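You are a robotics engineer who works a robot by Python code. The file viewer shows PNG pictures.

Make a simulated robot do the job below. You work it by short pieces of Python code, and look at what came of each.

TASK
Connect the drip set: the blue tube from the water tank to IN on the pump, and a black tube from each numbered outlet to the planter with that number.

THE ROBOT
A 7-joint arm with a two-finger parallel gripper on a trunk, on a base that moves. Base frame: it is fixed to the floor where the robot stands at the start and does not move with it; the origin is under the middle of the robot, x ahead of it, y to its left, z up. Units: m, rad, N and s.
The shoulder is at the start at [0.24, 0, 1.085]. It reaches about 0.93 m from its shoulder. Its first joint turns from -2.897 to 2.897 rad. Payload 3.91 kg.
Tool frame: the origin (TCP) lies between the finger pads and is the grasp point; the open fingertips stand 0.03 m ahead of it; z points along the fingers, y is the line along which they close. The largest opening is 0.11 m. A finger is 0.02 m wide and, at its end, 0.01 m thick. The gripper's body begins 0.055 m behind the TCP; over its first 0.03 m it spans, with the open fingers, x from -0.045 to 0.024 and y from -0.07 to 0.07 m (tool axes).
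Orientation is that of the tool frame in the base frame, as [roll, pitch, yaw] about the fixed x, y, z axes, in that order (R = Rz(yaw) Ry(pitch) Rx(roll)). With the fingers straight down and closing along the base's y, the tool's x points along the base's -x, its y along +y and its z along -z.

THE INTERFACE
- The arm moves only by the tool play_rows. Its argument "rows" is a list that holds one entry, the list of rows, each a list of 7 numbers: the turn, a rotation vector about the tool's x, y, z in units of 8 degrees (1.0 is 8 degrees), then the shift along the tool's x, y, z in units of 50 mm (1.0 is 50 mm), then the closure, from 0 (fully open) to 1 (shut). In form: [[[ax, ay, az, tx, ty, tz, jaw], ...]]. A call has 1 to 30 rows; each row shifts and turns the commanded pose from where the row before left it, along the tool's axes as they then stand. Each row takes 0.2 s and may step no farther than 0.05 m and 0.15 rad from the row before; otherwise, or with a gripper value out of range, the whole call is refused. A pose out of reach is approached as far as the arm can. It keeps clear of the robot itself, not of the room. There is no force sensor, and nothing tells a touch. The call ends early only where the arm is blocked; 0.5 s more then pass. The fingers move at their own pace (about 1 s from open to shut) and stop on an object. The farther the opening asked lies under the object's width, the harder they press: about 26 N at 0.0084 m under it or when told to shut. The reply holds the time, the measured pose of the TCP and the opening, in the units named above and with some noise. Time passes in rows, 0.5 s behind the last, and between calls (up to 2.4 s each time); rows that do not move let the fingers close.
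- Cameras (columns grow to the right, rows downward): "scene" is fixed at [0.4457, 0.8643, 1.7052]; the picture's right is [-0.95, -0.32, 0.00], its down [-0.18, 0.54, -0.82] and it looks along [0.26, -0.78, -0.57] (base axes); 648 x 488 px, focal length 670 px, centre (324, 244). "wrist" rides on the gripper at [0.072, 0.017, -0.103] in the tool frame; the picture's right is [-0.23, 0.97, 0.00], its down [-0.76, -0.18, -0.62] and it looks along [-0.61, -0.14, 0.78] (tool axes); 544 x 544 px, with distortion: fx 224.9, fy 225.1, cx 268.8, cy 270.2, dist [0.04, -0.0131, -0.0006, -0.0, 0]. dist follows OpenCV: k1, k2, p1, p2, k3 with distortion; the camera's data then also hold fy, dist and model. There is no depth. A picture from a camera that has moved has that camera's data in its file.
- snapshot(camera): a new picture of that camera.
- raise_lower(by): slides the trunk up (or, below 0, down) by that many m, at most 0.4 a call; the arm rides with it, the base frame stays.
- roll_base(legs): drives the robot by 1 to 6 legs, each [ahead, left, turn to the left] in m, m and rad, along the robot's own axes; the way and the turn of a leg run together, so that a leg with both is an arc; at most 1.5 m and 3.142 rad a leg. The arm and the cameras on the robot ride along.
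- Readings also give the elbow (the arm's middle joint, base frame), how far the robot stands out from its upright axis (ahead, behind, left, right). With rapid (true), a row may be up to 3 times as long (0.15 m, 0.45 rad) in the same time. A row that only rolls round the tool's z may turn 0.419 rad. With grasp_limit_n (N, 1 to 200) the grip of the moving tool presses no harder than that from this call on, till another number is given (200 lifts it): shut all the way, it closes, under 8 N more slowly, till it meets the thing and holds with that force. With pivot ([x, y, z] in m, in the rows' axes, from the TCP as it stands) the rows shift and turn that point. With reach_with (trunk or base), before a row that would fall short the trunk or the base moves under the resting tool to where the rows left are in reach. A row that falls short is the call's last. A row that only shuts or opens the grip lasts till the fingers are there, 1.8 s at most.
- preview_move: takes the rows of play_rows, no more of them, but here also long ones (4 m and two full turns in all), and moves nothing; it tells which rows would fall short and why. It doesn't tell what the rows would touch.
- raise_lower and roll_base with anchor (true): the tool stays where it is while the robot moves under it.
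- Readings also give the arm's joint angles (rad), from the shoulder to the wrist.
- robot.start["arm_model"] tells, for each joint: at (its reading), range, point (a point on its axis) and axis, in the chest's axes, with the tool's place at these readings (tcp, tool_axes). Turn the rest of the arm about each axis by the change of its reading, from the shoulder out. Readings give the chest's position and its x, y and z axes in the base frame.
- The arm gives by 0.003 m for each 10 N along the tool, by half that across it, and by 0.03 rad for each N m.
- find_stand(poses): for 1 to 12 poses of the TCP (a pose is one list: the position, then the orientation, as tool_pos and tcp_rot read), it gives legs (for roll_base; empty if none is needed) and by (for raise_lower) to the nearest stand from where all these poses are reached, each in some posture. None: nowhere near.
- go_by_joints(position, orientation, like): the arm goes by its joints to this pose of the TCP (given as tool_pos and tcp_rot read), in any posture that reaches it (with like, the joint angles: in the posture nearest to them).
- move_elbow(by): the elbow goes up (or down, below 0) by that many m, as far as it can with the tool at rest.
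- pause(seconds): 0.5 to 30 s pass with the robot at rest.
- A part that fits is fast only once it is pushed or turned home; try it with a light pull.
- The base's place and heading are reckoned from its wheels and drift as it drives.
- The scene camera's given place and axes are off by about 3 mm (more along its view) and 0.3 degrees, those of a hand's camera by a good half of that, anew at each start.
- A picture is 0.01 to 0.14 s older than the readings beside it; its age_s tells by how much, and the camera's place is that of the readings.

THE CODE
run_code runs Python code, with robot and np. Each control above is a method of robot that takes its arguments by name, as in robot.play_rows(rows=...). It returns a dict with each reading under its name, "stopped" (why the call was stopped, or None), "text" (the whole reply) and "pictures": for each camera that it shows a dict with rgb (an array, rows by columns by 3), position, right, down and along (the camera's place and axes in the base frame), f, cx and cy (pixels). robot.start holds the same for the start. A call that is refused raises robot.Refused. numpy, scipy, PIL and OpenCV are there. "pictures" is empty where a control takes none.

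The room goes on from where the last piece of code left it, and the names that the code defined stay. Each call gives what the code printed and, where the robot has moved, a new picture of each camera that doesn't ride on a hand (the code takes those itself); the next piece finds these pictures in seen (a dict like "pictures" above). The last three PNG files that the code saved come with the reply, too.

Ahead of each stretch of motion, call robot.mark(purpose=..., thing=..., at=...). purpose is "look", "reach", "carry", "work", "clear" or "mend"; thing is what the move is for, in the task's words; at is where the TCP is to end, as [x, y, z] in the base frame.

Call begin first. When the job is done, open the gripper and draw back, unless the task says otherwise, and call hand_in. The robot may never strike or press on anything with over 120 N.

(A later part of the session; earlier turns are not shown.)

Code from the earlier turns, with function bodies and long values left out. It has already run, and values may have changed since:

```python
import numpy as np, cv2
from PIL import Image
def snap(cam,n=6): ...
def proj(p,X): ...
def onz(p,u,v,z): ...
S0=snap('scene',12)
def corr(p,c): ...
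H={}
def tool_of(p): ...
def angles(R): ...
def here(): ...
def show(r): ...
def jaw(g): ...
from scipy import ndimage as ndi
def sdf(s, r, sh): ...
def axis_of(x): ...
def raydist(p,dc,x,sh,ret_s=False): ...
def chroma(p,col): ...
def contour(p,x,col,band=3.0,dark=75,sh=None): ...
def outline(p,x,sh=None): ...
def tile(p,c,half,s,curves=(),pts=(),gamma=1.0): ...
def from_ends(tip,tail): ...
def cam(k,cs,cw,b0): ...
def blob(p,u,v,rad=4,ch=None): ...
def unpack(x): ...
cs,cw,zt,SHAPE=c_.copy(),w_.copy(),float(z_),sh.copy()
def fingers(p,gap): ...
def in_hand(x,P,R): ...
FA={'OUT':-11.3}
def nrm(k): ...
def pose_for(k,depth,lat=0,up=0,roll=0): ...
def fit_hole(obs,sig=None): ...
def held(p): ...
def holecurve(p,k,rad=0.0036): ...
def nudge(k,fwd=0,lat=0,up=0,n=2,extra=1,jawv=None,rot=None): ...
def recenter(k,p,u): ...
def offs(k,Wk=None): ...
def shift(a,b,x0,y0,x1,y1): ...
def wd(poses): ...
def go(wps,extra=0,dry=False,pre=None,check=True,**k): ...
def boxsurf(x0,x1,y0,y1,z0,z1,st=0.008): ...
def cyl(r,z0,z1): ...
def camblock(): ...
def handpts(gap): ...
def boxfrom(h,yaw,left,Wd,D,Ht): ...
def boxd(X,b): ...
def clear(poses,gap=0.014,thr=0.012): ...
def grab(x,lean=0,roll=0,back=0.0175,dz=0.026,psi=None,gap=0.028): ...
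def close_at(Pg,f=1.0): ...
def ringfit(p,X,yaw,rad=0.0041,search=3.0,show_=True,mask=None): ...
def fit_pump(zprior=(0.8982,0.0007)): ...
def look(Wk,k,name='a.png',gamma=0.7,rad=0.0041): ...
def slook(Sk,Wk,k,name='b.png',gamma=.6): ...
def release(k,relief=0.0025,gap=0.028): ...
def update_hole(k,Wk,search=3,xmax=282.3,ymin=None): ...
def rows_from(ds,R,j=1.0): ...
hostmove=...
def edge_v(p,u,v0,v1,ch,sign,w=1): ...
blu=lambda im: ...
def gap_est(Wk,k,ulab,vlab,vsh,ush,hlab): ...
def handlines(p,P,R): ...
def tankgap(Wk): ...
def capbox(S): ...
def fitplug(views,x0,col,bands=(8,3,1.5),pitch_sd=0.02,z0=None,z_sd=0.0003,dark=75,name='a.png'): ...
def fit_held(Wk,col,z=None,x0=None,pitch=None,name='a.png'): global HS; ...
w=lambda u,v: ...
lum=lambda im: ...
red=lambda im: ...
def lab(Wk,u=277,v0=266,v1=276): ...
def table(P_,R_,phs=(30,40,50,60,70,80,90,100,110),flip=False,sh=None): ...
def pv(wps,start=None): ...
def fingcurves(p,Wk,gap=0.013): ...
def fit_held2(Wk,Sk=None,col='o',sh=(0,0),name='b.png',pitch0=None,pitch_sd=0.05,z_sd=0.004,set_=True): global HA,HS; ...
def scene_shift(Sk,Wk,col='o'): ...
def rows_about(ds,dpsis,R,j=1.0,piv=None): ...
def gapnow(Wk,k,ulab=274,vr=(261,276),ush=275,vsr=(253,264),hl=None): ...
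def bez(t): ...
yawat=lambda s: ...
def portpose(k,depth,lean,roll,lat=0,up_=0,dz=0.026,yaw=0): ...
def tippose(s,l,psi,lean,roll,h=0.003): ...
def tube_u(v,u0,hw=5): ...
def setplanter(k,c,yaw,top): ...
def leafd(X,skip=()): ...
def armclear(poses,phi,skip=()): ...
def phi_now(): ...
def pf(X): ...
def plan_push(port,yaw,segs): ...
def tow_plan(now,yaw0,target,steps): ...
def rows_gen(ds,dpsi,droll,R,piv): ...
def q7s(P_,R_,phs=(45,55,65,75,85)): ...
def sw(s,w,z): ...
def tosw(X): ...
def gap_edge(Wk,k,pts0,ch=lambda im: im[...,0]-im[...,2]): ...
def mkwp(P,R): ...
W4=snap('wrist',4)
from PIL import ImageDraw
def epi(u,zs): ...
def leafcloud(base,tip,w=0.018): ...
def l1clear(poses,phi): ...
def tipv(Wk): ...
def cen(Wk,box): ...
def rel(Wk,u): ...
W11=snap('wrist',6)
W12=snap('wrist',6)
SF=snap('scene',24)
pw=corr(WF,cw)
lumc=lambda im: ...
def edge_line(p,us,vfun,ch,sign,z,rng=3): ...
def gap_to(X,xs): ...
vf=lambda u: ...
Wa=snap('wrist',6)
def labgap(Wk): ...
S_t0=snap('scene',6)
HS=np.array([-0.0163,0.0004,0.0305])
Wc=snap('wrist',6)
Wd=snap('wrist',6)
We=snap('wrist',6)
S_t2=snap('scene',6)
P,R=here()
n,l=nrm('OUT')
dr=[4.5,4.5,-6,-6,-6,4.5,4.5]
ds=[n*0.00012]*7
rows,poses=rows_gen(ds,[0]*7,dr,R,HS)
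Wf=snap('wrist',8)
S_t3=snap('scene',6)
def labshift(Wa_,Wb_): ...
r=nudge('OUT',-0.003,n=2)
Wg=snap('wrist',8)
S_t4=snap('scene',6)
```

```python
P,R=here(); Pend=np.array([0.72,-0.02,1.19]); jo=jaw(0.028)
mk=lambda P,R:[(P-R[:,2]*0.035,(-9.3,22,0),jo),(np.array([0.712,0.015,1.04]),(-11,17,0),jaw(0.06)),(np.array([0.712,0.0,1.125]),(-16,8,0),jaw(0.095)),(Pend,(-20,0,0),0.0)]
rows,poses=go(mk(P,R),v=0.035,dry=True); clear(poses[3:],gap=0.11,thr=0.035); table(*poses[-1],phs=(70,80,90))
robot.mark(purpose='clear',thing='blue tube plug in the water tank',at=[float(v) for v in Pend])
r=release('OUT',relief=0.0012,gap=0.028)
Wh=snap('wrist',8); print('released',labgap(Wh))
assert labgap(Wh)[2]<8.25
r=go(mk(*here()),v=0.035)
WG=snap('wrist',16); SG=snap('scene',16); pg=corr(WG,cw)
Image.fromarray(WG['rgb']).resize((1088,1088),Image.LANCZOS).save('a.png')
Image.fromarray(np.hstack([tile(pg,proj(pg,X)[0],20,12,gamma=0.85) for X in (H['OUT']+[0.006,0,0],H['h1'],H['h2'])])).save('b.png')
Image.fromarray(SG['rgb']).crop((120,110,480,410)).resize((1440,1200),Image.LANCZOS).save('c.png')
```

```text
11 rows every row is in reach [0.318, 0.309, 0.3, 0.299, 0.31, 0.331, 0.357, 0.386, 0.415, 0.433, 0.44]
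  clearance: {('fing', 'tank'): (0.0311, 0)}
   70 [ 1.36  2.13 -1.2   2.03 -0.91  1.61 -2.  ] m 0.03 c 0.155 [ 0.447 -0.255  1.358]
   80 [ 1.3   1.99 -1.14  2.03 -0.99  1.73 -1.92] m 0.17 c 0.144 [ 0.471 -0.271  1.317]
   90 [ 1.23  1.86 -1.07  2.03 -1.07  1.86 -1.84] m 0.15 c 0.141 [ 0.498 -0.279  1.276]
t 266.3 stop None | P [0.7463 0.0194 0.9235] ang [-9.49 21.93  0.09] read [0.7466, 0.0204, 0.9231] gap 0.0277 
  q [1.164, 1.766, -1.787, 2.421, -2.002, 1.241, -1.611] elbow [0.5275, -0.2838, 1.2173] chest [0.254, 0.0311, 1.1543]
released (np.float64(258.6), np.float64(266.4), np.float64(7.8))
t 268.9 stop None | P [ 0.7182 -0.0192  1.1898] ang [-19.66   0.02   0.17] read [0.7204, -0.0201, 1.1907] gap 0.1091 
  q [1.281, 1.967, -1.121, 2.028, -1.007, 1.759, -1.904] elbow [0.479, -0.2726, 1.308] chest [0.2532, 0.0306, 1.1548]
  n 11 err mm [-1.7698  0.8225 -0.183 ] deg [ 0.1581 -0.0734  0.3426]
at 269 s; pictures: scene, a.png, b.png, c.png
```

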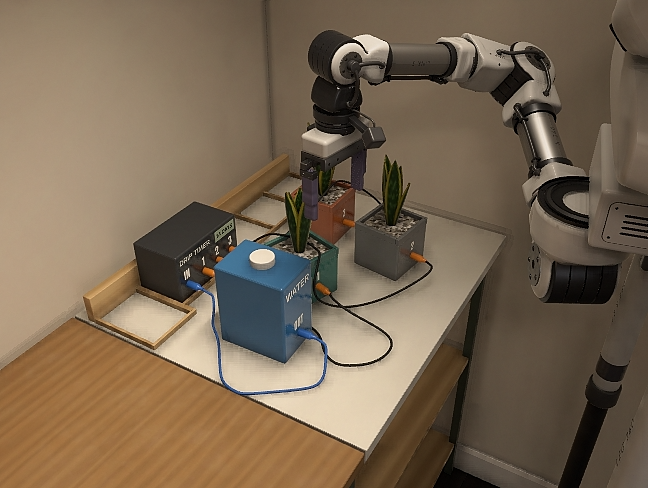

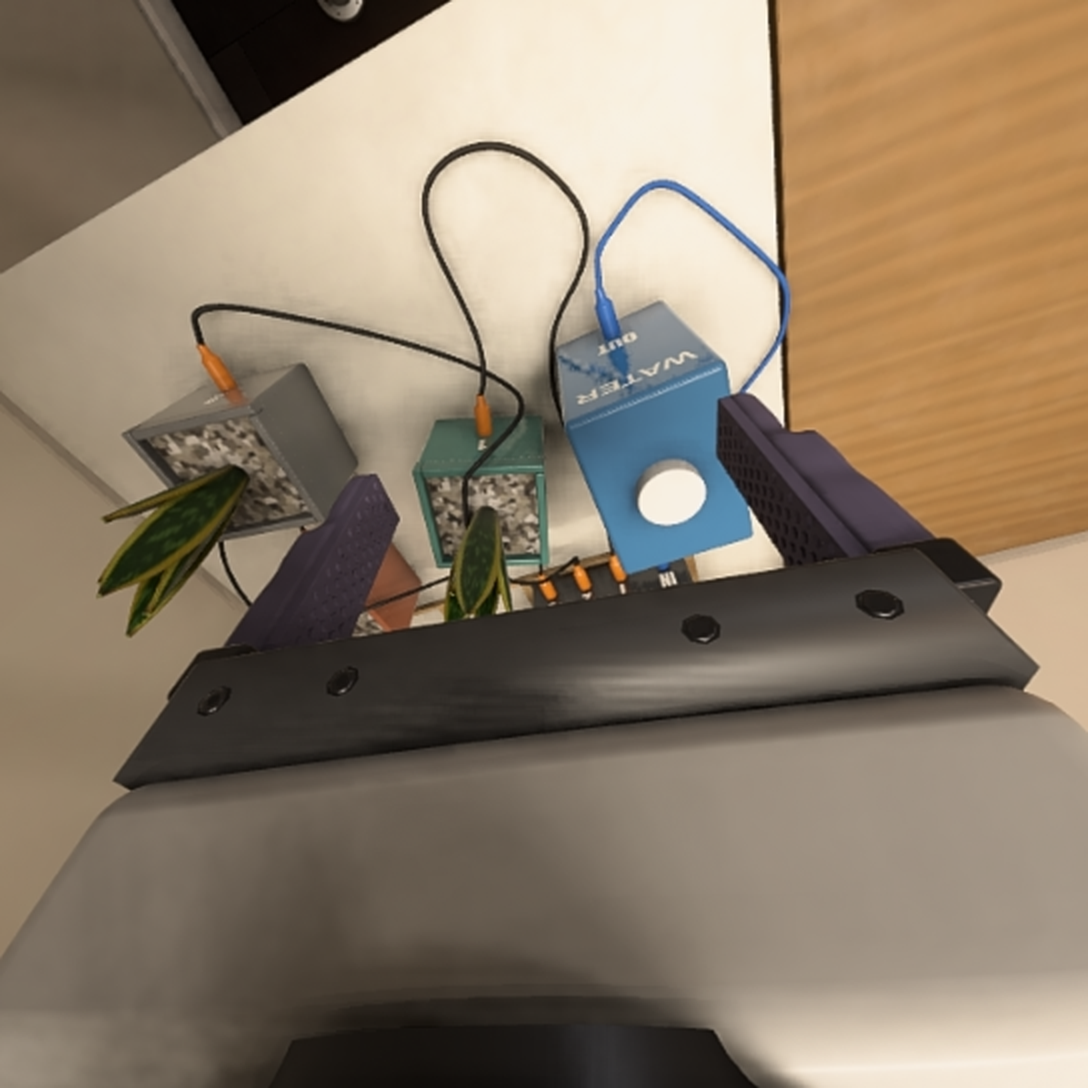

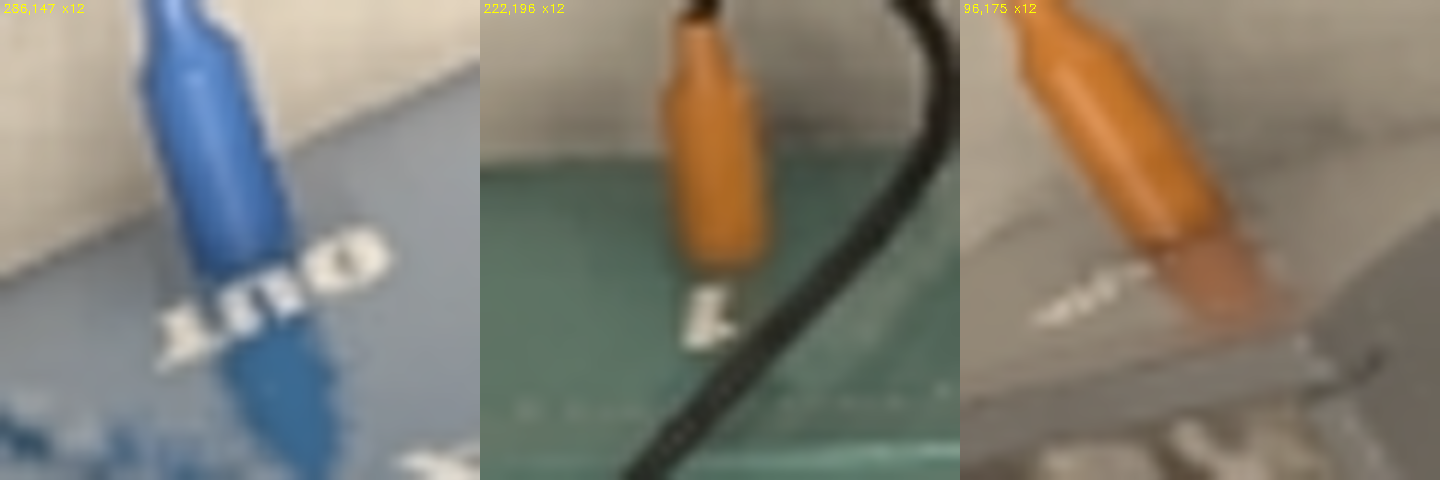

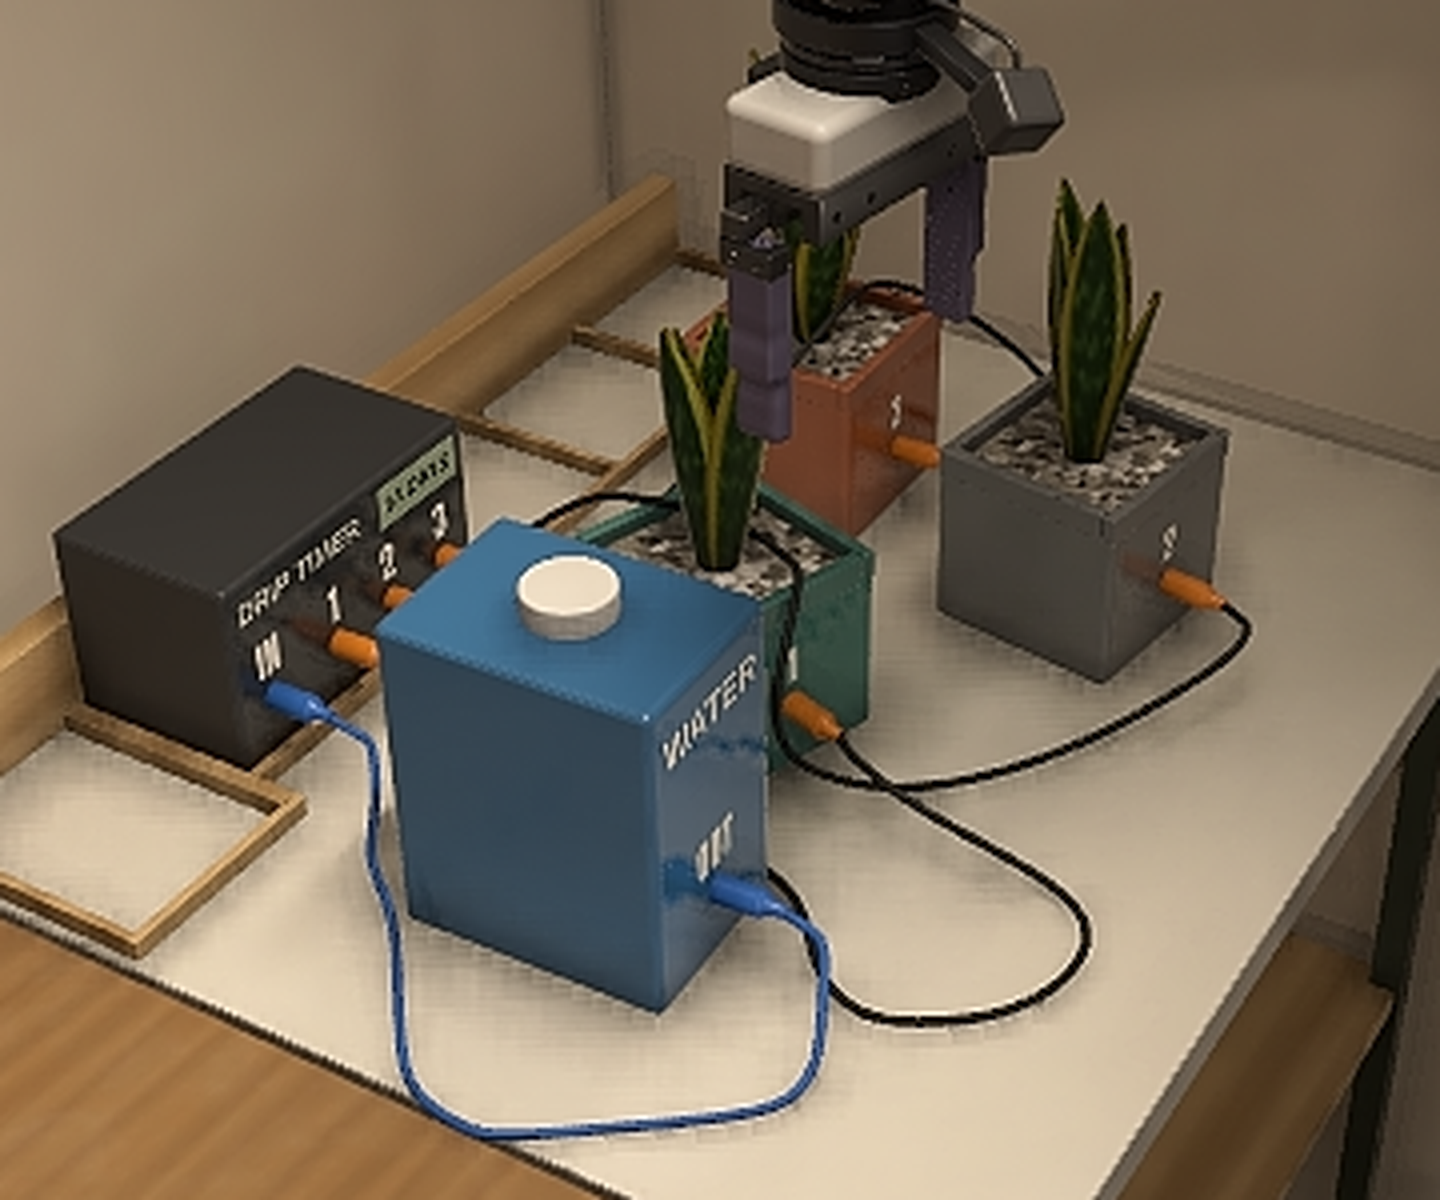

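```python
p12=corr(W12,cw); n,l=nrm('o3'); xs={}
for k,col in (('IN','b'),('o1','o'),('o2','o'),('o3','o')):
    xs[k]=fitplug([p12],np.r_[H[k],np.radians(FA[k]),0],col,bands=(5,2.5,1.2),z0=0.8975,dark=0,name=None)
Xs=np.array([x[:3] for x in xs.values()]); s_=Xs@n; w_=Xs@l; print('pump shoulders along the normal, mm',np.round((s_-s_.mean())*1e3,2),'off the best line',np.round((s_-np.polyval(np.polyfit(w_,s_,1),w_))*1e3,2))
p4=corr(W4,cw); p9=corr(W11,cw)
Image.fromarray(np.vstack([np.hstack([tile(p12,proj(p12,xs[k][:3])[0],18,10,gamma=0.6) for k in xs]),np.hstack([tile(p4,proj(p4,H['h3'])[0],18,10,gamma=0.9),tile(pw,proj(pw,H['h1'])[0],18,10,gamma=0.9),tile(corr(Wa,cw),proj(corr(Wa,cw),H['h1'])[0],18,10,gamma=0.7),tile(corr(SG,cs),proj(corr(SG,cs),H['h1'])[0],18,10,gamma=0.7)])])).save('a.png')
for nm,box,z in (('tank',(235,243,290,290),1.027),('p2',(358,215,425,270),0.92),('p3',(318,200,356,216),0.963),('p1',(316,242,338,275),0.94),('pump',(136,205,215,260),0.973)):
    print(nm,end=''); hostmove(S0,SF if nm in('p3',) else SG,box,z)
# planter 1: shoulder against the face's bottom edge
for nm,p_ in (('WF',pw),('WG',pg)):
    x1=fitplug([p_],np.r_[H['h1'],np.radians(FA['h1']),0],'o',bands=(5,2.5,1.2),z0=0.8975,dark=0,name=None); n1,l1=nrm('h1'); X=[]
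    for lat in (-0.045,-0.04,-0.035,-0.03,-0.025,0.015,0.018,0.021):
        u,v=proj(p_,np.r_[(x1[:3]+l1*lat)[:2],zt])[0]; u=int(round(u)); X.append(onz(p_,u,edge_v(p_,u,v-3,v+3,lambda im:im[...,0]-im[...,1],-1,w=0),zt+0.002))
    print(nm,'planter 1 gap',np.round((np.array(X)-x1[:3])@n1*1e3,1))
```

```text
plug [ 1.0302 -0.0458  0.8975] [-10.9   0.1] bias 0.54 cost 4.8 [143]
  plug [ 1.0195 -0.095   0.8975] [-10.5  -0.2] bias 0.20 cost 5.2 [131]
  plug [ 1.0104 -0.1388  0.8975] [-11.2  -0.2] bias 0.16 cost 5.6 [119]
  plug [ 1.0008 -0.1823  0.8975] [-11.6  -0.2] bias 0.21 cost 4.4 [112]
pump shoulders along the normal, mm [ 0.84  0.16 -0.13 -0.86] off the best line [ 0.01 -0.09  0.15 -0.07]
tank  host moved mm [ 7.6 -0.2  0. ] match 0.94
p2  host moved mm [-0.6  0.1  0. ] match 0.77
p3  host moved mm [2.7 0.2 0. ] match 0.69
p1  host moved mm [ 3.4 -5.9  0. ] match 0.67
pump  host moved mm [ 1.  -0.5  0. ] match 0.90
  plug [ 0.7842 -0.1226  0.8975] [-30.1  -0. ] bias 0.05 cost 2.1 [66]
WF planter 1 gap [ 1.9  1.   1.   1.3  1.1  2.  -0.6  0.2]
  plug [ 0.7829 -0.1216  0.8975] [-30.2  -0. ] bias 0.23 cost 1.9 [55]
WG planter 1 gap [2.9 2.6 1.4 2.4 1.7 1.8 1.7 0.9]
at 269 s; pictures: a.png
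```

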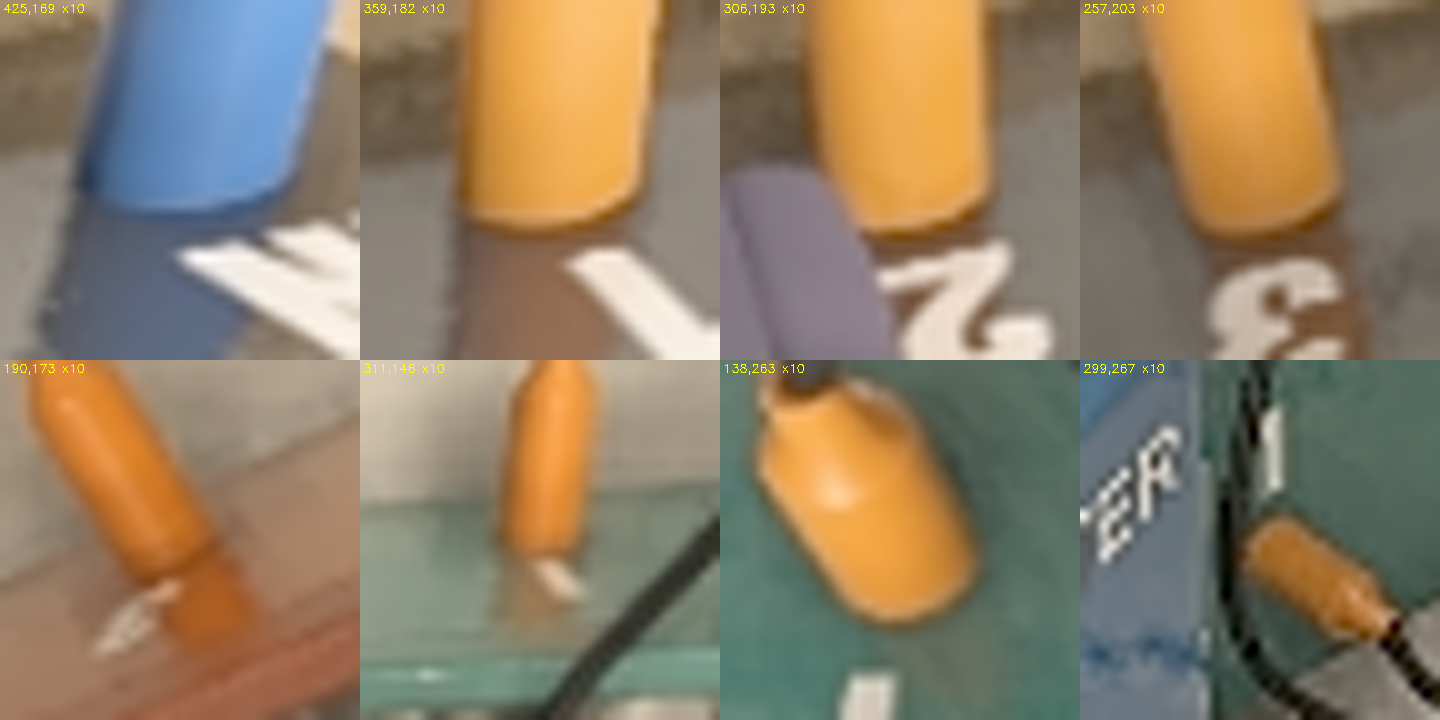

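```python
pics=[k for k,v in globals().items() if isinstance(v,dict) and 'rgb' in v and 'dist' in v]
for k in pics:
    v=globals()[k]
    try: P_,R_=tool_of(v)
    except Exception: continue
    print(k,np.round(P_,3),np.round(angles(R_),0),end=' | ')
```

```text
W0 [0.449 0.174 1.154] [0. 0. 0.] | W1 [ 0.578 -0.44   0.923] [160.   0.   2.] | W2 [ 0.582 -0.441  0.891] [159.  -0.   2.] | w1 [0.565 0.2   1.22 ] [ 0. -0. -0.] | w2 [0.674 0.028 1.039] [-42.  15.  -0.] | W3 [ 0.58  -0.442  0.89 ] [159.  -0.   2.] | W4 [ 0.824 -0.266  1.118] [-22.  -0.  -0.] | W5 [ 0.953 -0.224  1.012] [-11.  -0.   0.] | W6 [ 0.963 -0.173  0.924] [-11.   0.   0.] | w6 [ 0.669 -0.03   0.944] [-55.  22.  -0.] | W7 [ 0.968 -0.179  0.924] [-11.   0.   0.] | w7 [0.718 0.025 0.922] [-9. 23. -0.] | W8 [ 0.979 -0.18   0.924] [-11.  -0.   0.] | W9 [ 0.985 -0.181  0.925] [-11.  -1.  -0.] | W10 [ 0.986 -0.18   0.924] [-11.  -0.  -0.] | W11 [ 0.985 -0.181  0.924] [-11.   0.  -0.] | W12 [ 0.98  -0.178  0.984] [-11.   0.   0.] | w12 [0.594 0.07  0.937] [-112.   22.   -1.] | W13 [0.696 0.007 0.892] [-95.  22.   0.] | W14 [ 0.714 -0.109  0.921] [-95.   0.   8.] | w14 [ 0.712 -0.11   0.92 ] [-95.   0.   8.] | W15 [ 0.719 -0.106  0.893] [-94.   0.   8.] | W16 [ 0.717 -0.105  0.892] [-94.   0.   7.] | W17 [0.926 0.093 1.019] [-20.   0.   1.] | w17 [0.927 0.091 1.018] [-20.   0.   1.] | pp [ 0.991 -0.017  0.955] [-12.  -0.  -0.] | W18 [1.001 0.023 0.96 ] [-11.   0.  -0.] | w18 [1.002 0.021 0.959] [-11.   0.  -0.] | W19 [ 0.992 -0.039  0.925] [-11.  -0.  -0.] | w19 [ 0.992 -0.041  0.925] [-11.  -0.  -0.] | W20 [ 0.997 -0.043  0.926] [-11.   0.  -0.] | W21 [ 1.013 -0.045  0.926] [-11.  -0.  -0.] | W22 [ 1.013 -0.046  0.924] [-11.   1.  -0.] | W23 [ 1.013 -0.046  0.924] [-11.  -0.   0.] | W24 [0.687 0.018 0.92 ] [-81.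  22.  -0.] | W25 [0.691 0.003 0.891] [-82.  22.   0.] | W26 [0.691 0.006 0.891] [-82.  22.   0.] | W27 [0.716 0.027 0.925] [-10.  22.   0.] | W28 [0.722 0.023 0.925] [-10.  22.   0.] | W29 [0.739 0.023 0.924] [-10.  22.  -0.] | W30 [0.744 0.021 0.923] [-10.  22.  -0.] | W31 [0.744 0.021 0.924] [-10.  21.   0.] | W32 [0.736 0.021 0.923] [-10.  22.  -0.] | W33 [0.762 0.018 0.923] [-10.  22.  -0.] | W34 [0.76  0.018 0.923] [-10.  22.  -0.] | W35 [0.758 0.016 0.923] [-10.  22.  -0.] | W36 [0.733 0.023 0.923] [-10.  22.  -0.] | Wk [ 0.968 -0.179  0.924] [-11.   0.   0.] | q [ 1.014 -0.048  0.923] [-11.  -0.  -0.] | W37 [0.728 0.023 0.922] [-10.  22.  -0.] | W38 [0.728 0.024 0.924] [-10.  22.  -0.] | W39 [0.775 0.016 0.924] [-10.  22.  -0.] | W41 [0.769 0.016 0.922] [-10.  22.  -0.] | W42 [0.806 0.01  0.925] [-10.  22.  -0.] | W43 [0.797 0.01  0.926] [-10.  22.  -0.] | W44 [0.801 0.009 0.923] [-10.  22.  -0.] | W45 [0.764 0.016 0.925] [-10.  22.  -0.] | W46 [0.745 0.02  0.925] [-10.  22.  -0.] | W47 [0.791 0.013 0.925] [-10.  22.  -0.] | W48 [0.774 0.016 0.926] [-10.  22.  -0.] | W49 [0.737 0.021 0.926] [-10.  22.  -0.] | W50 [0.738 0.021 0.925] [-10.  22.  -0.] | W51 [ 0.574 -0.231  0.92 ] [-103.   -0.    0.] | w51 [ 0.572 -0.232  0.919] [-103.   -1.   -0.] | W52 [ 0.573 -0.231  0.892] [-103.    0.    0.] | W53 [ 0.573 -0.231  0.892] [-103.    0.    0.] | W54 [ 0.884 -0.26   1.054] [-14.  -0.  -0.] | w54 [ 0.885 -0.262  1.053] [-14.  -0.  -0.] | Wo2 [ 0.994 -0.138  0.925] [-11.  -0.   0.] | W_h2 [ 0.591 -0.256  0.921] [-22.  16. -15.] | p_ [ 0.719 -0.021  1.189] [-19.  -0.  -0.] | W_c1 [ 0.601 -0.408  0.924] [165.   8.  -1.] | W_3a [ 0.745 -0.411  0.974] [-7.  8. 14.] | W_3m [ 0.767 -0.365  0.923] [-12.   8.  21.] | W_prev [ 0.778 -0.367  0.925] [-12.   8.  20.] | Wq [ 0.785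 -0.368  0.924] [-11.   8.  20.] | pw [ 0.7   -0.195  1.235] [-20.   0.  -0.] | p5 [ 0.954 -0.226  1.011] [-11.  -0.  -0.] | WF [ 0.7   -0.193  1.236] [-20.   0.  -0.] | Wa [0.727 0.026 0.949] [-10.  22.   0.] | pa [0.728 0.024 0.949] [-10.  22.  -0.] | Wb [0.74  0.021 0.921] [-9. 22. -0.] | pb [0.741 0.019 0.921] [-9. 22. -0.] | Wc [0.74  0.021 0.921] [-9. 22. -0.] | Wd [0.744 0.02  0.921] [-9. 22.  0.] | We [0.746 0.02  0.921] [-9. 22.  0.] | Wf [0.749 0.02  0.921] [-9. 22. -0.] | Wg [0.748 0.019 0.923] [-9. 22.  0.] | Wh [0.746 0.019 0.924] [-9. 22.  0.] | WG [ 0.718 -0.019  1.19 ] [-20.   0.   0.] | pg [ 0.719 -0.021  1.189] [-19.  -0.  -0.] | p12 [ 0.981 -0.18   0.983] [-11.  -0.   0.] | p4 [ 0.824 -0.269  1.117] [-22.  -0.  -1.] | p9 [ 0.986 -0.183  0.923] [-11.   0.  -0.] |
at 269 s; pictures: none, as the robot has not moved
```

```python
def profile(p_,X,yaw,lat=0.0):
    """colour along the plug's top line: distance (mm, along the normal) at the height of the plug's top"""
    a=np.radians(yaw); n_=np.array([np.cos(a),np.sin(a),0]); l_=np.array([-n_[1],n_[0],0]); t=np.arange(-6,12.1,0.25)
    uv=proj(p_,X+np.outer(t*1e-3,n_)+l_*lat); im=p_['rgb'].astype(float)
    return t,np.stack([ndi.map_coordinates(im[...,c],uv[:,::-1].T,order=3) for c in range(3)],1)
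res=[]
for nm,p_,k,col,yaw in (('WF h1',pw,'h1','o',-30.2),('WG h1',pg,'h1','o',-30.2),('WF h2',pw,'h2','o',-20.2),('WG h2',pg,'h2','o',-20.2),('W4 h3',p4,'h3','o',-11.5),('WF tank(before)',pw,'OUT','b',-9.5),('WG tank(now)',pg,'OUT','b',-9.5)):
    X0=H[k]+([0.006,0,0] if 'now' in nm else 0); X0=np.r_[X0[:2],0.8975]
    x=fitplug([p_],np.r_[X0,np.radians(yaw),0],col,bands=(5,2.5,1.2),z0=0.8975,dark=0,name=None)
    a=np.radians(yaw); n_=np.array([np.cos(a),np.sin(a),0]); l_=np.array([-n_[1],n_[0],0])
    g=np.arange(-16,16,0.16)*1e-3; G=x[:3]+g[:,None,None]*n_+g[None,:,None]*l_; uv=proj(p_,G.reshape(-1,3)).reshape(len(g),len(g),2).astype(np.float32)
    t=cv2.remap(p_['rgb'],uv[...,0],uv[...,1],cv2.INTER_CUBIC); t=Image.fromarray(t).resize((400,400),Image.BICUBIC); ImageDraw.Draw(t).text((4,4),nm,fill='yellow'); res.append(np.array(t))
res.append(res[-1]*0); Image.fromarray(np.vstack([np.hstack(res[:4]),np.hstack(res[4:])])).save('a.png')
```

```text
plug [ 0.7842 -0.1226  0.8975] [-30.1  -0. ] bias 0.05 cost 2.1 [66]
  plug [ 0.783  -0.1217  0.8975] [-30.3  -0. ] bias 0.23 cost 1.9 [55]
  plug [ 0.6328 -0.2852  0.8975] [-19.4  -0.1] bias 0.00 cost 3.5 [77]
  plug [ 0.6316 -0.285   0.8975] [-20.8  -0.1] bias 0.17 cost 3.1 [74]
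  plug [ 0.8096 -0.366   0.8975] [-10.2   0.3] bias -0.12 cost 10.3 [65]
  plug [0.7649 0.017  0.8975] [-10.7  -0. ] bias 0.30 cost 6.2 [81]
  plug [0.774  0.0167 0.8975] [-8.9 -0. ] bias 0.16 cost 4.3 [74]
at 269 s; pictures: a.png
```

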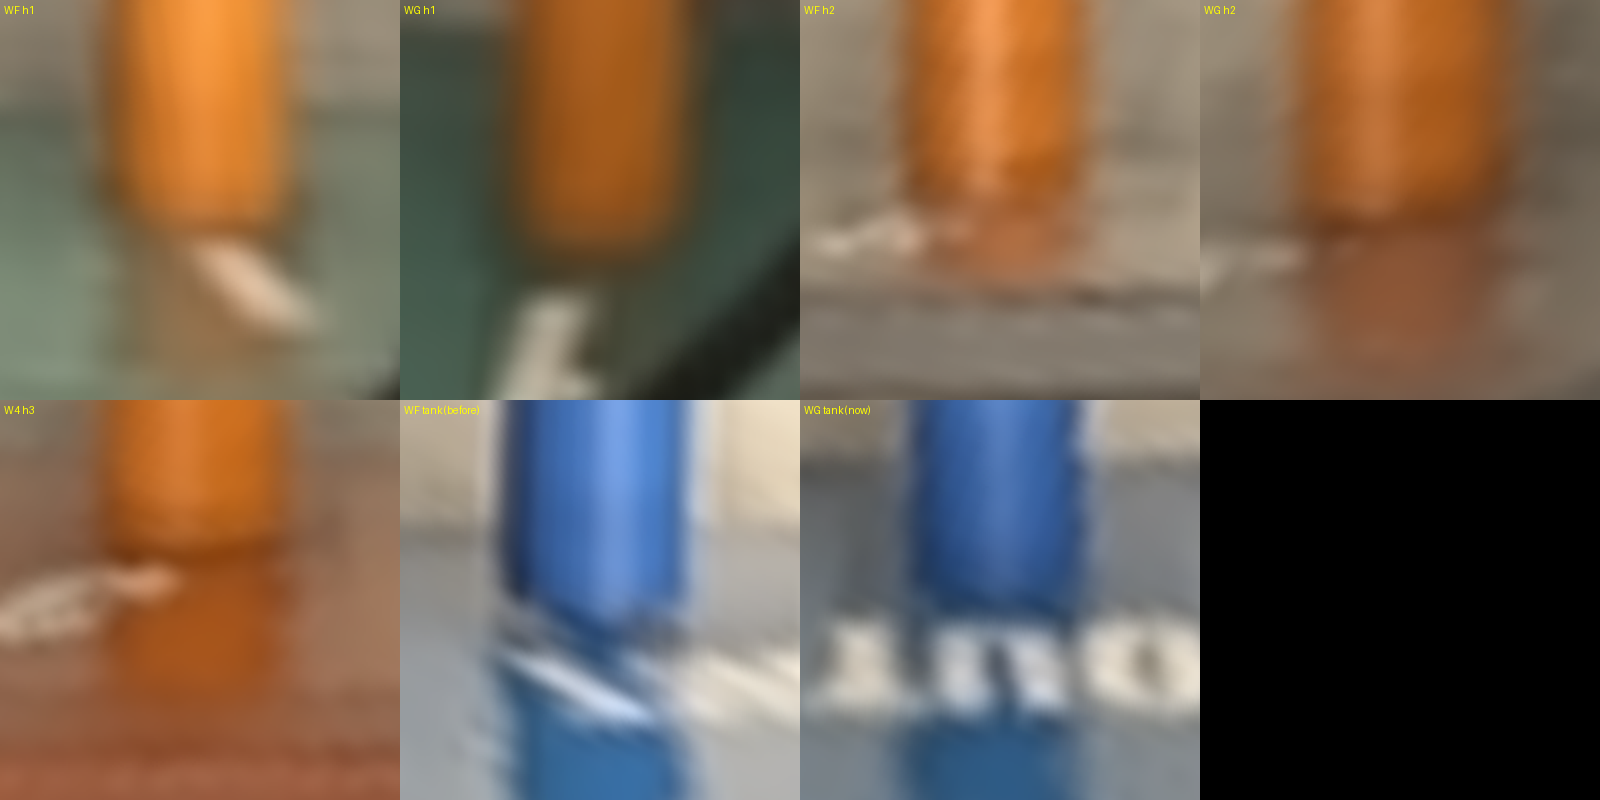

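Request:
hand_in()

```text
Handed in.
```

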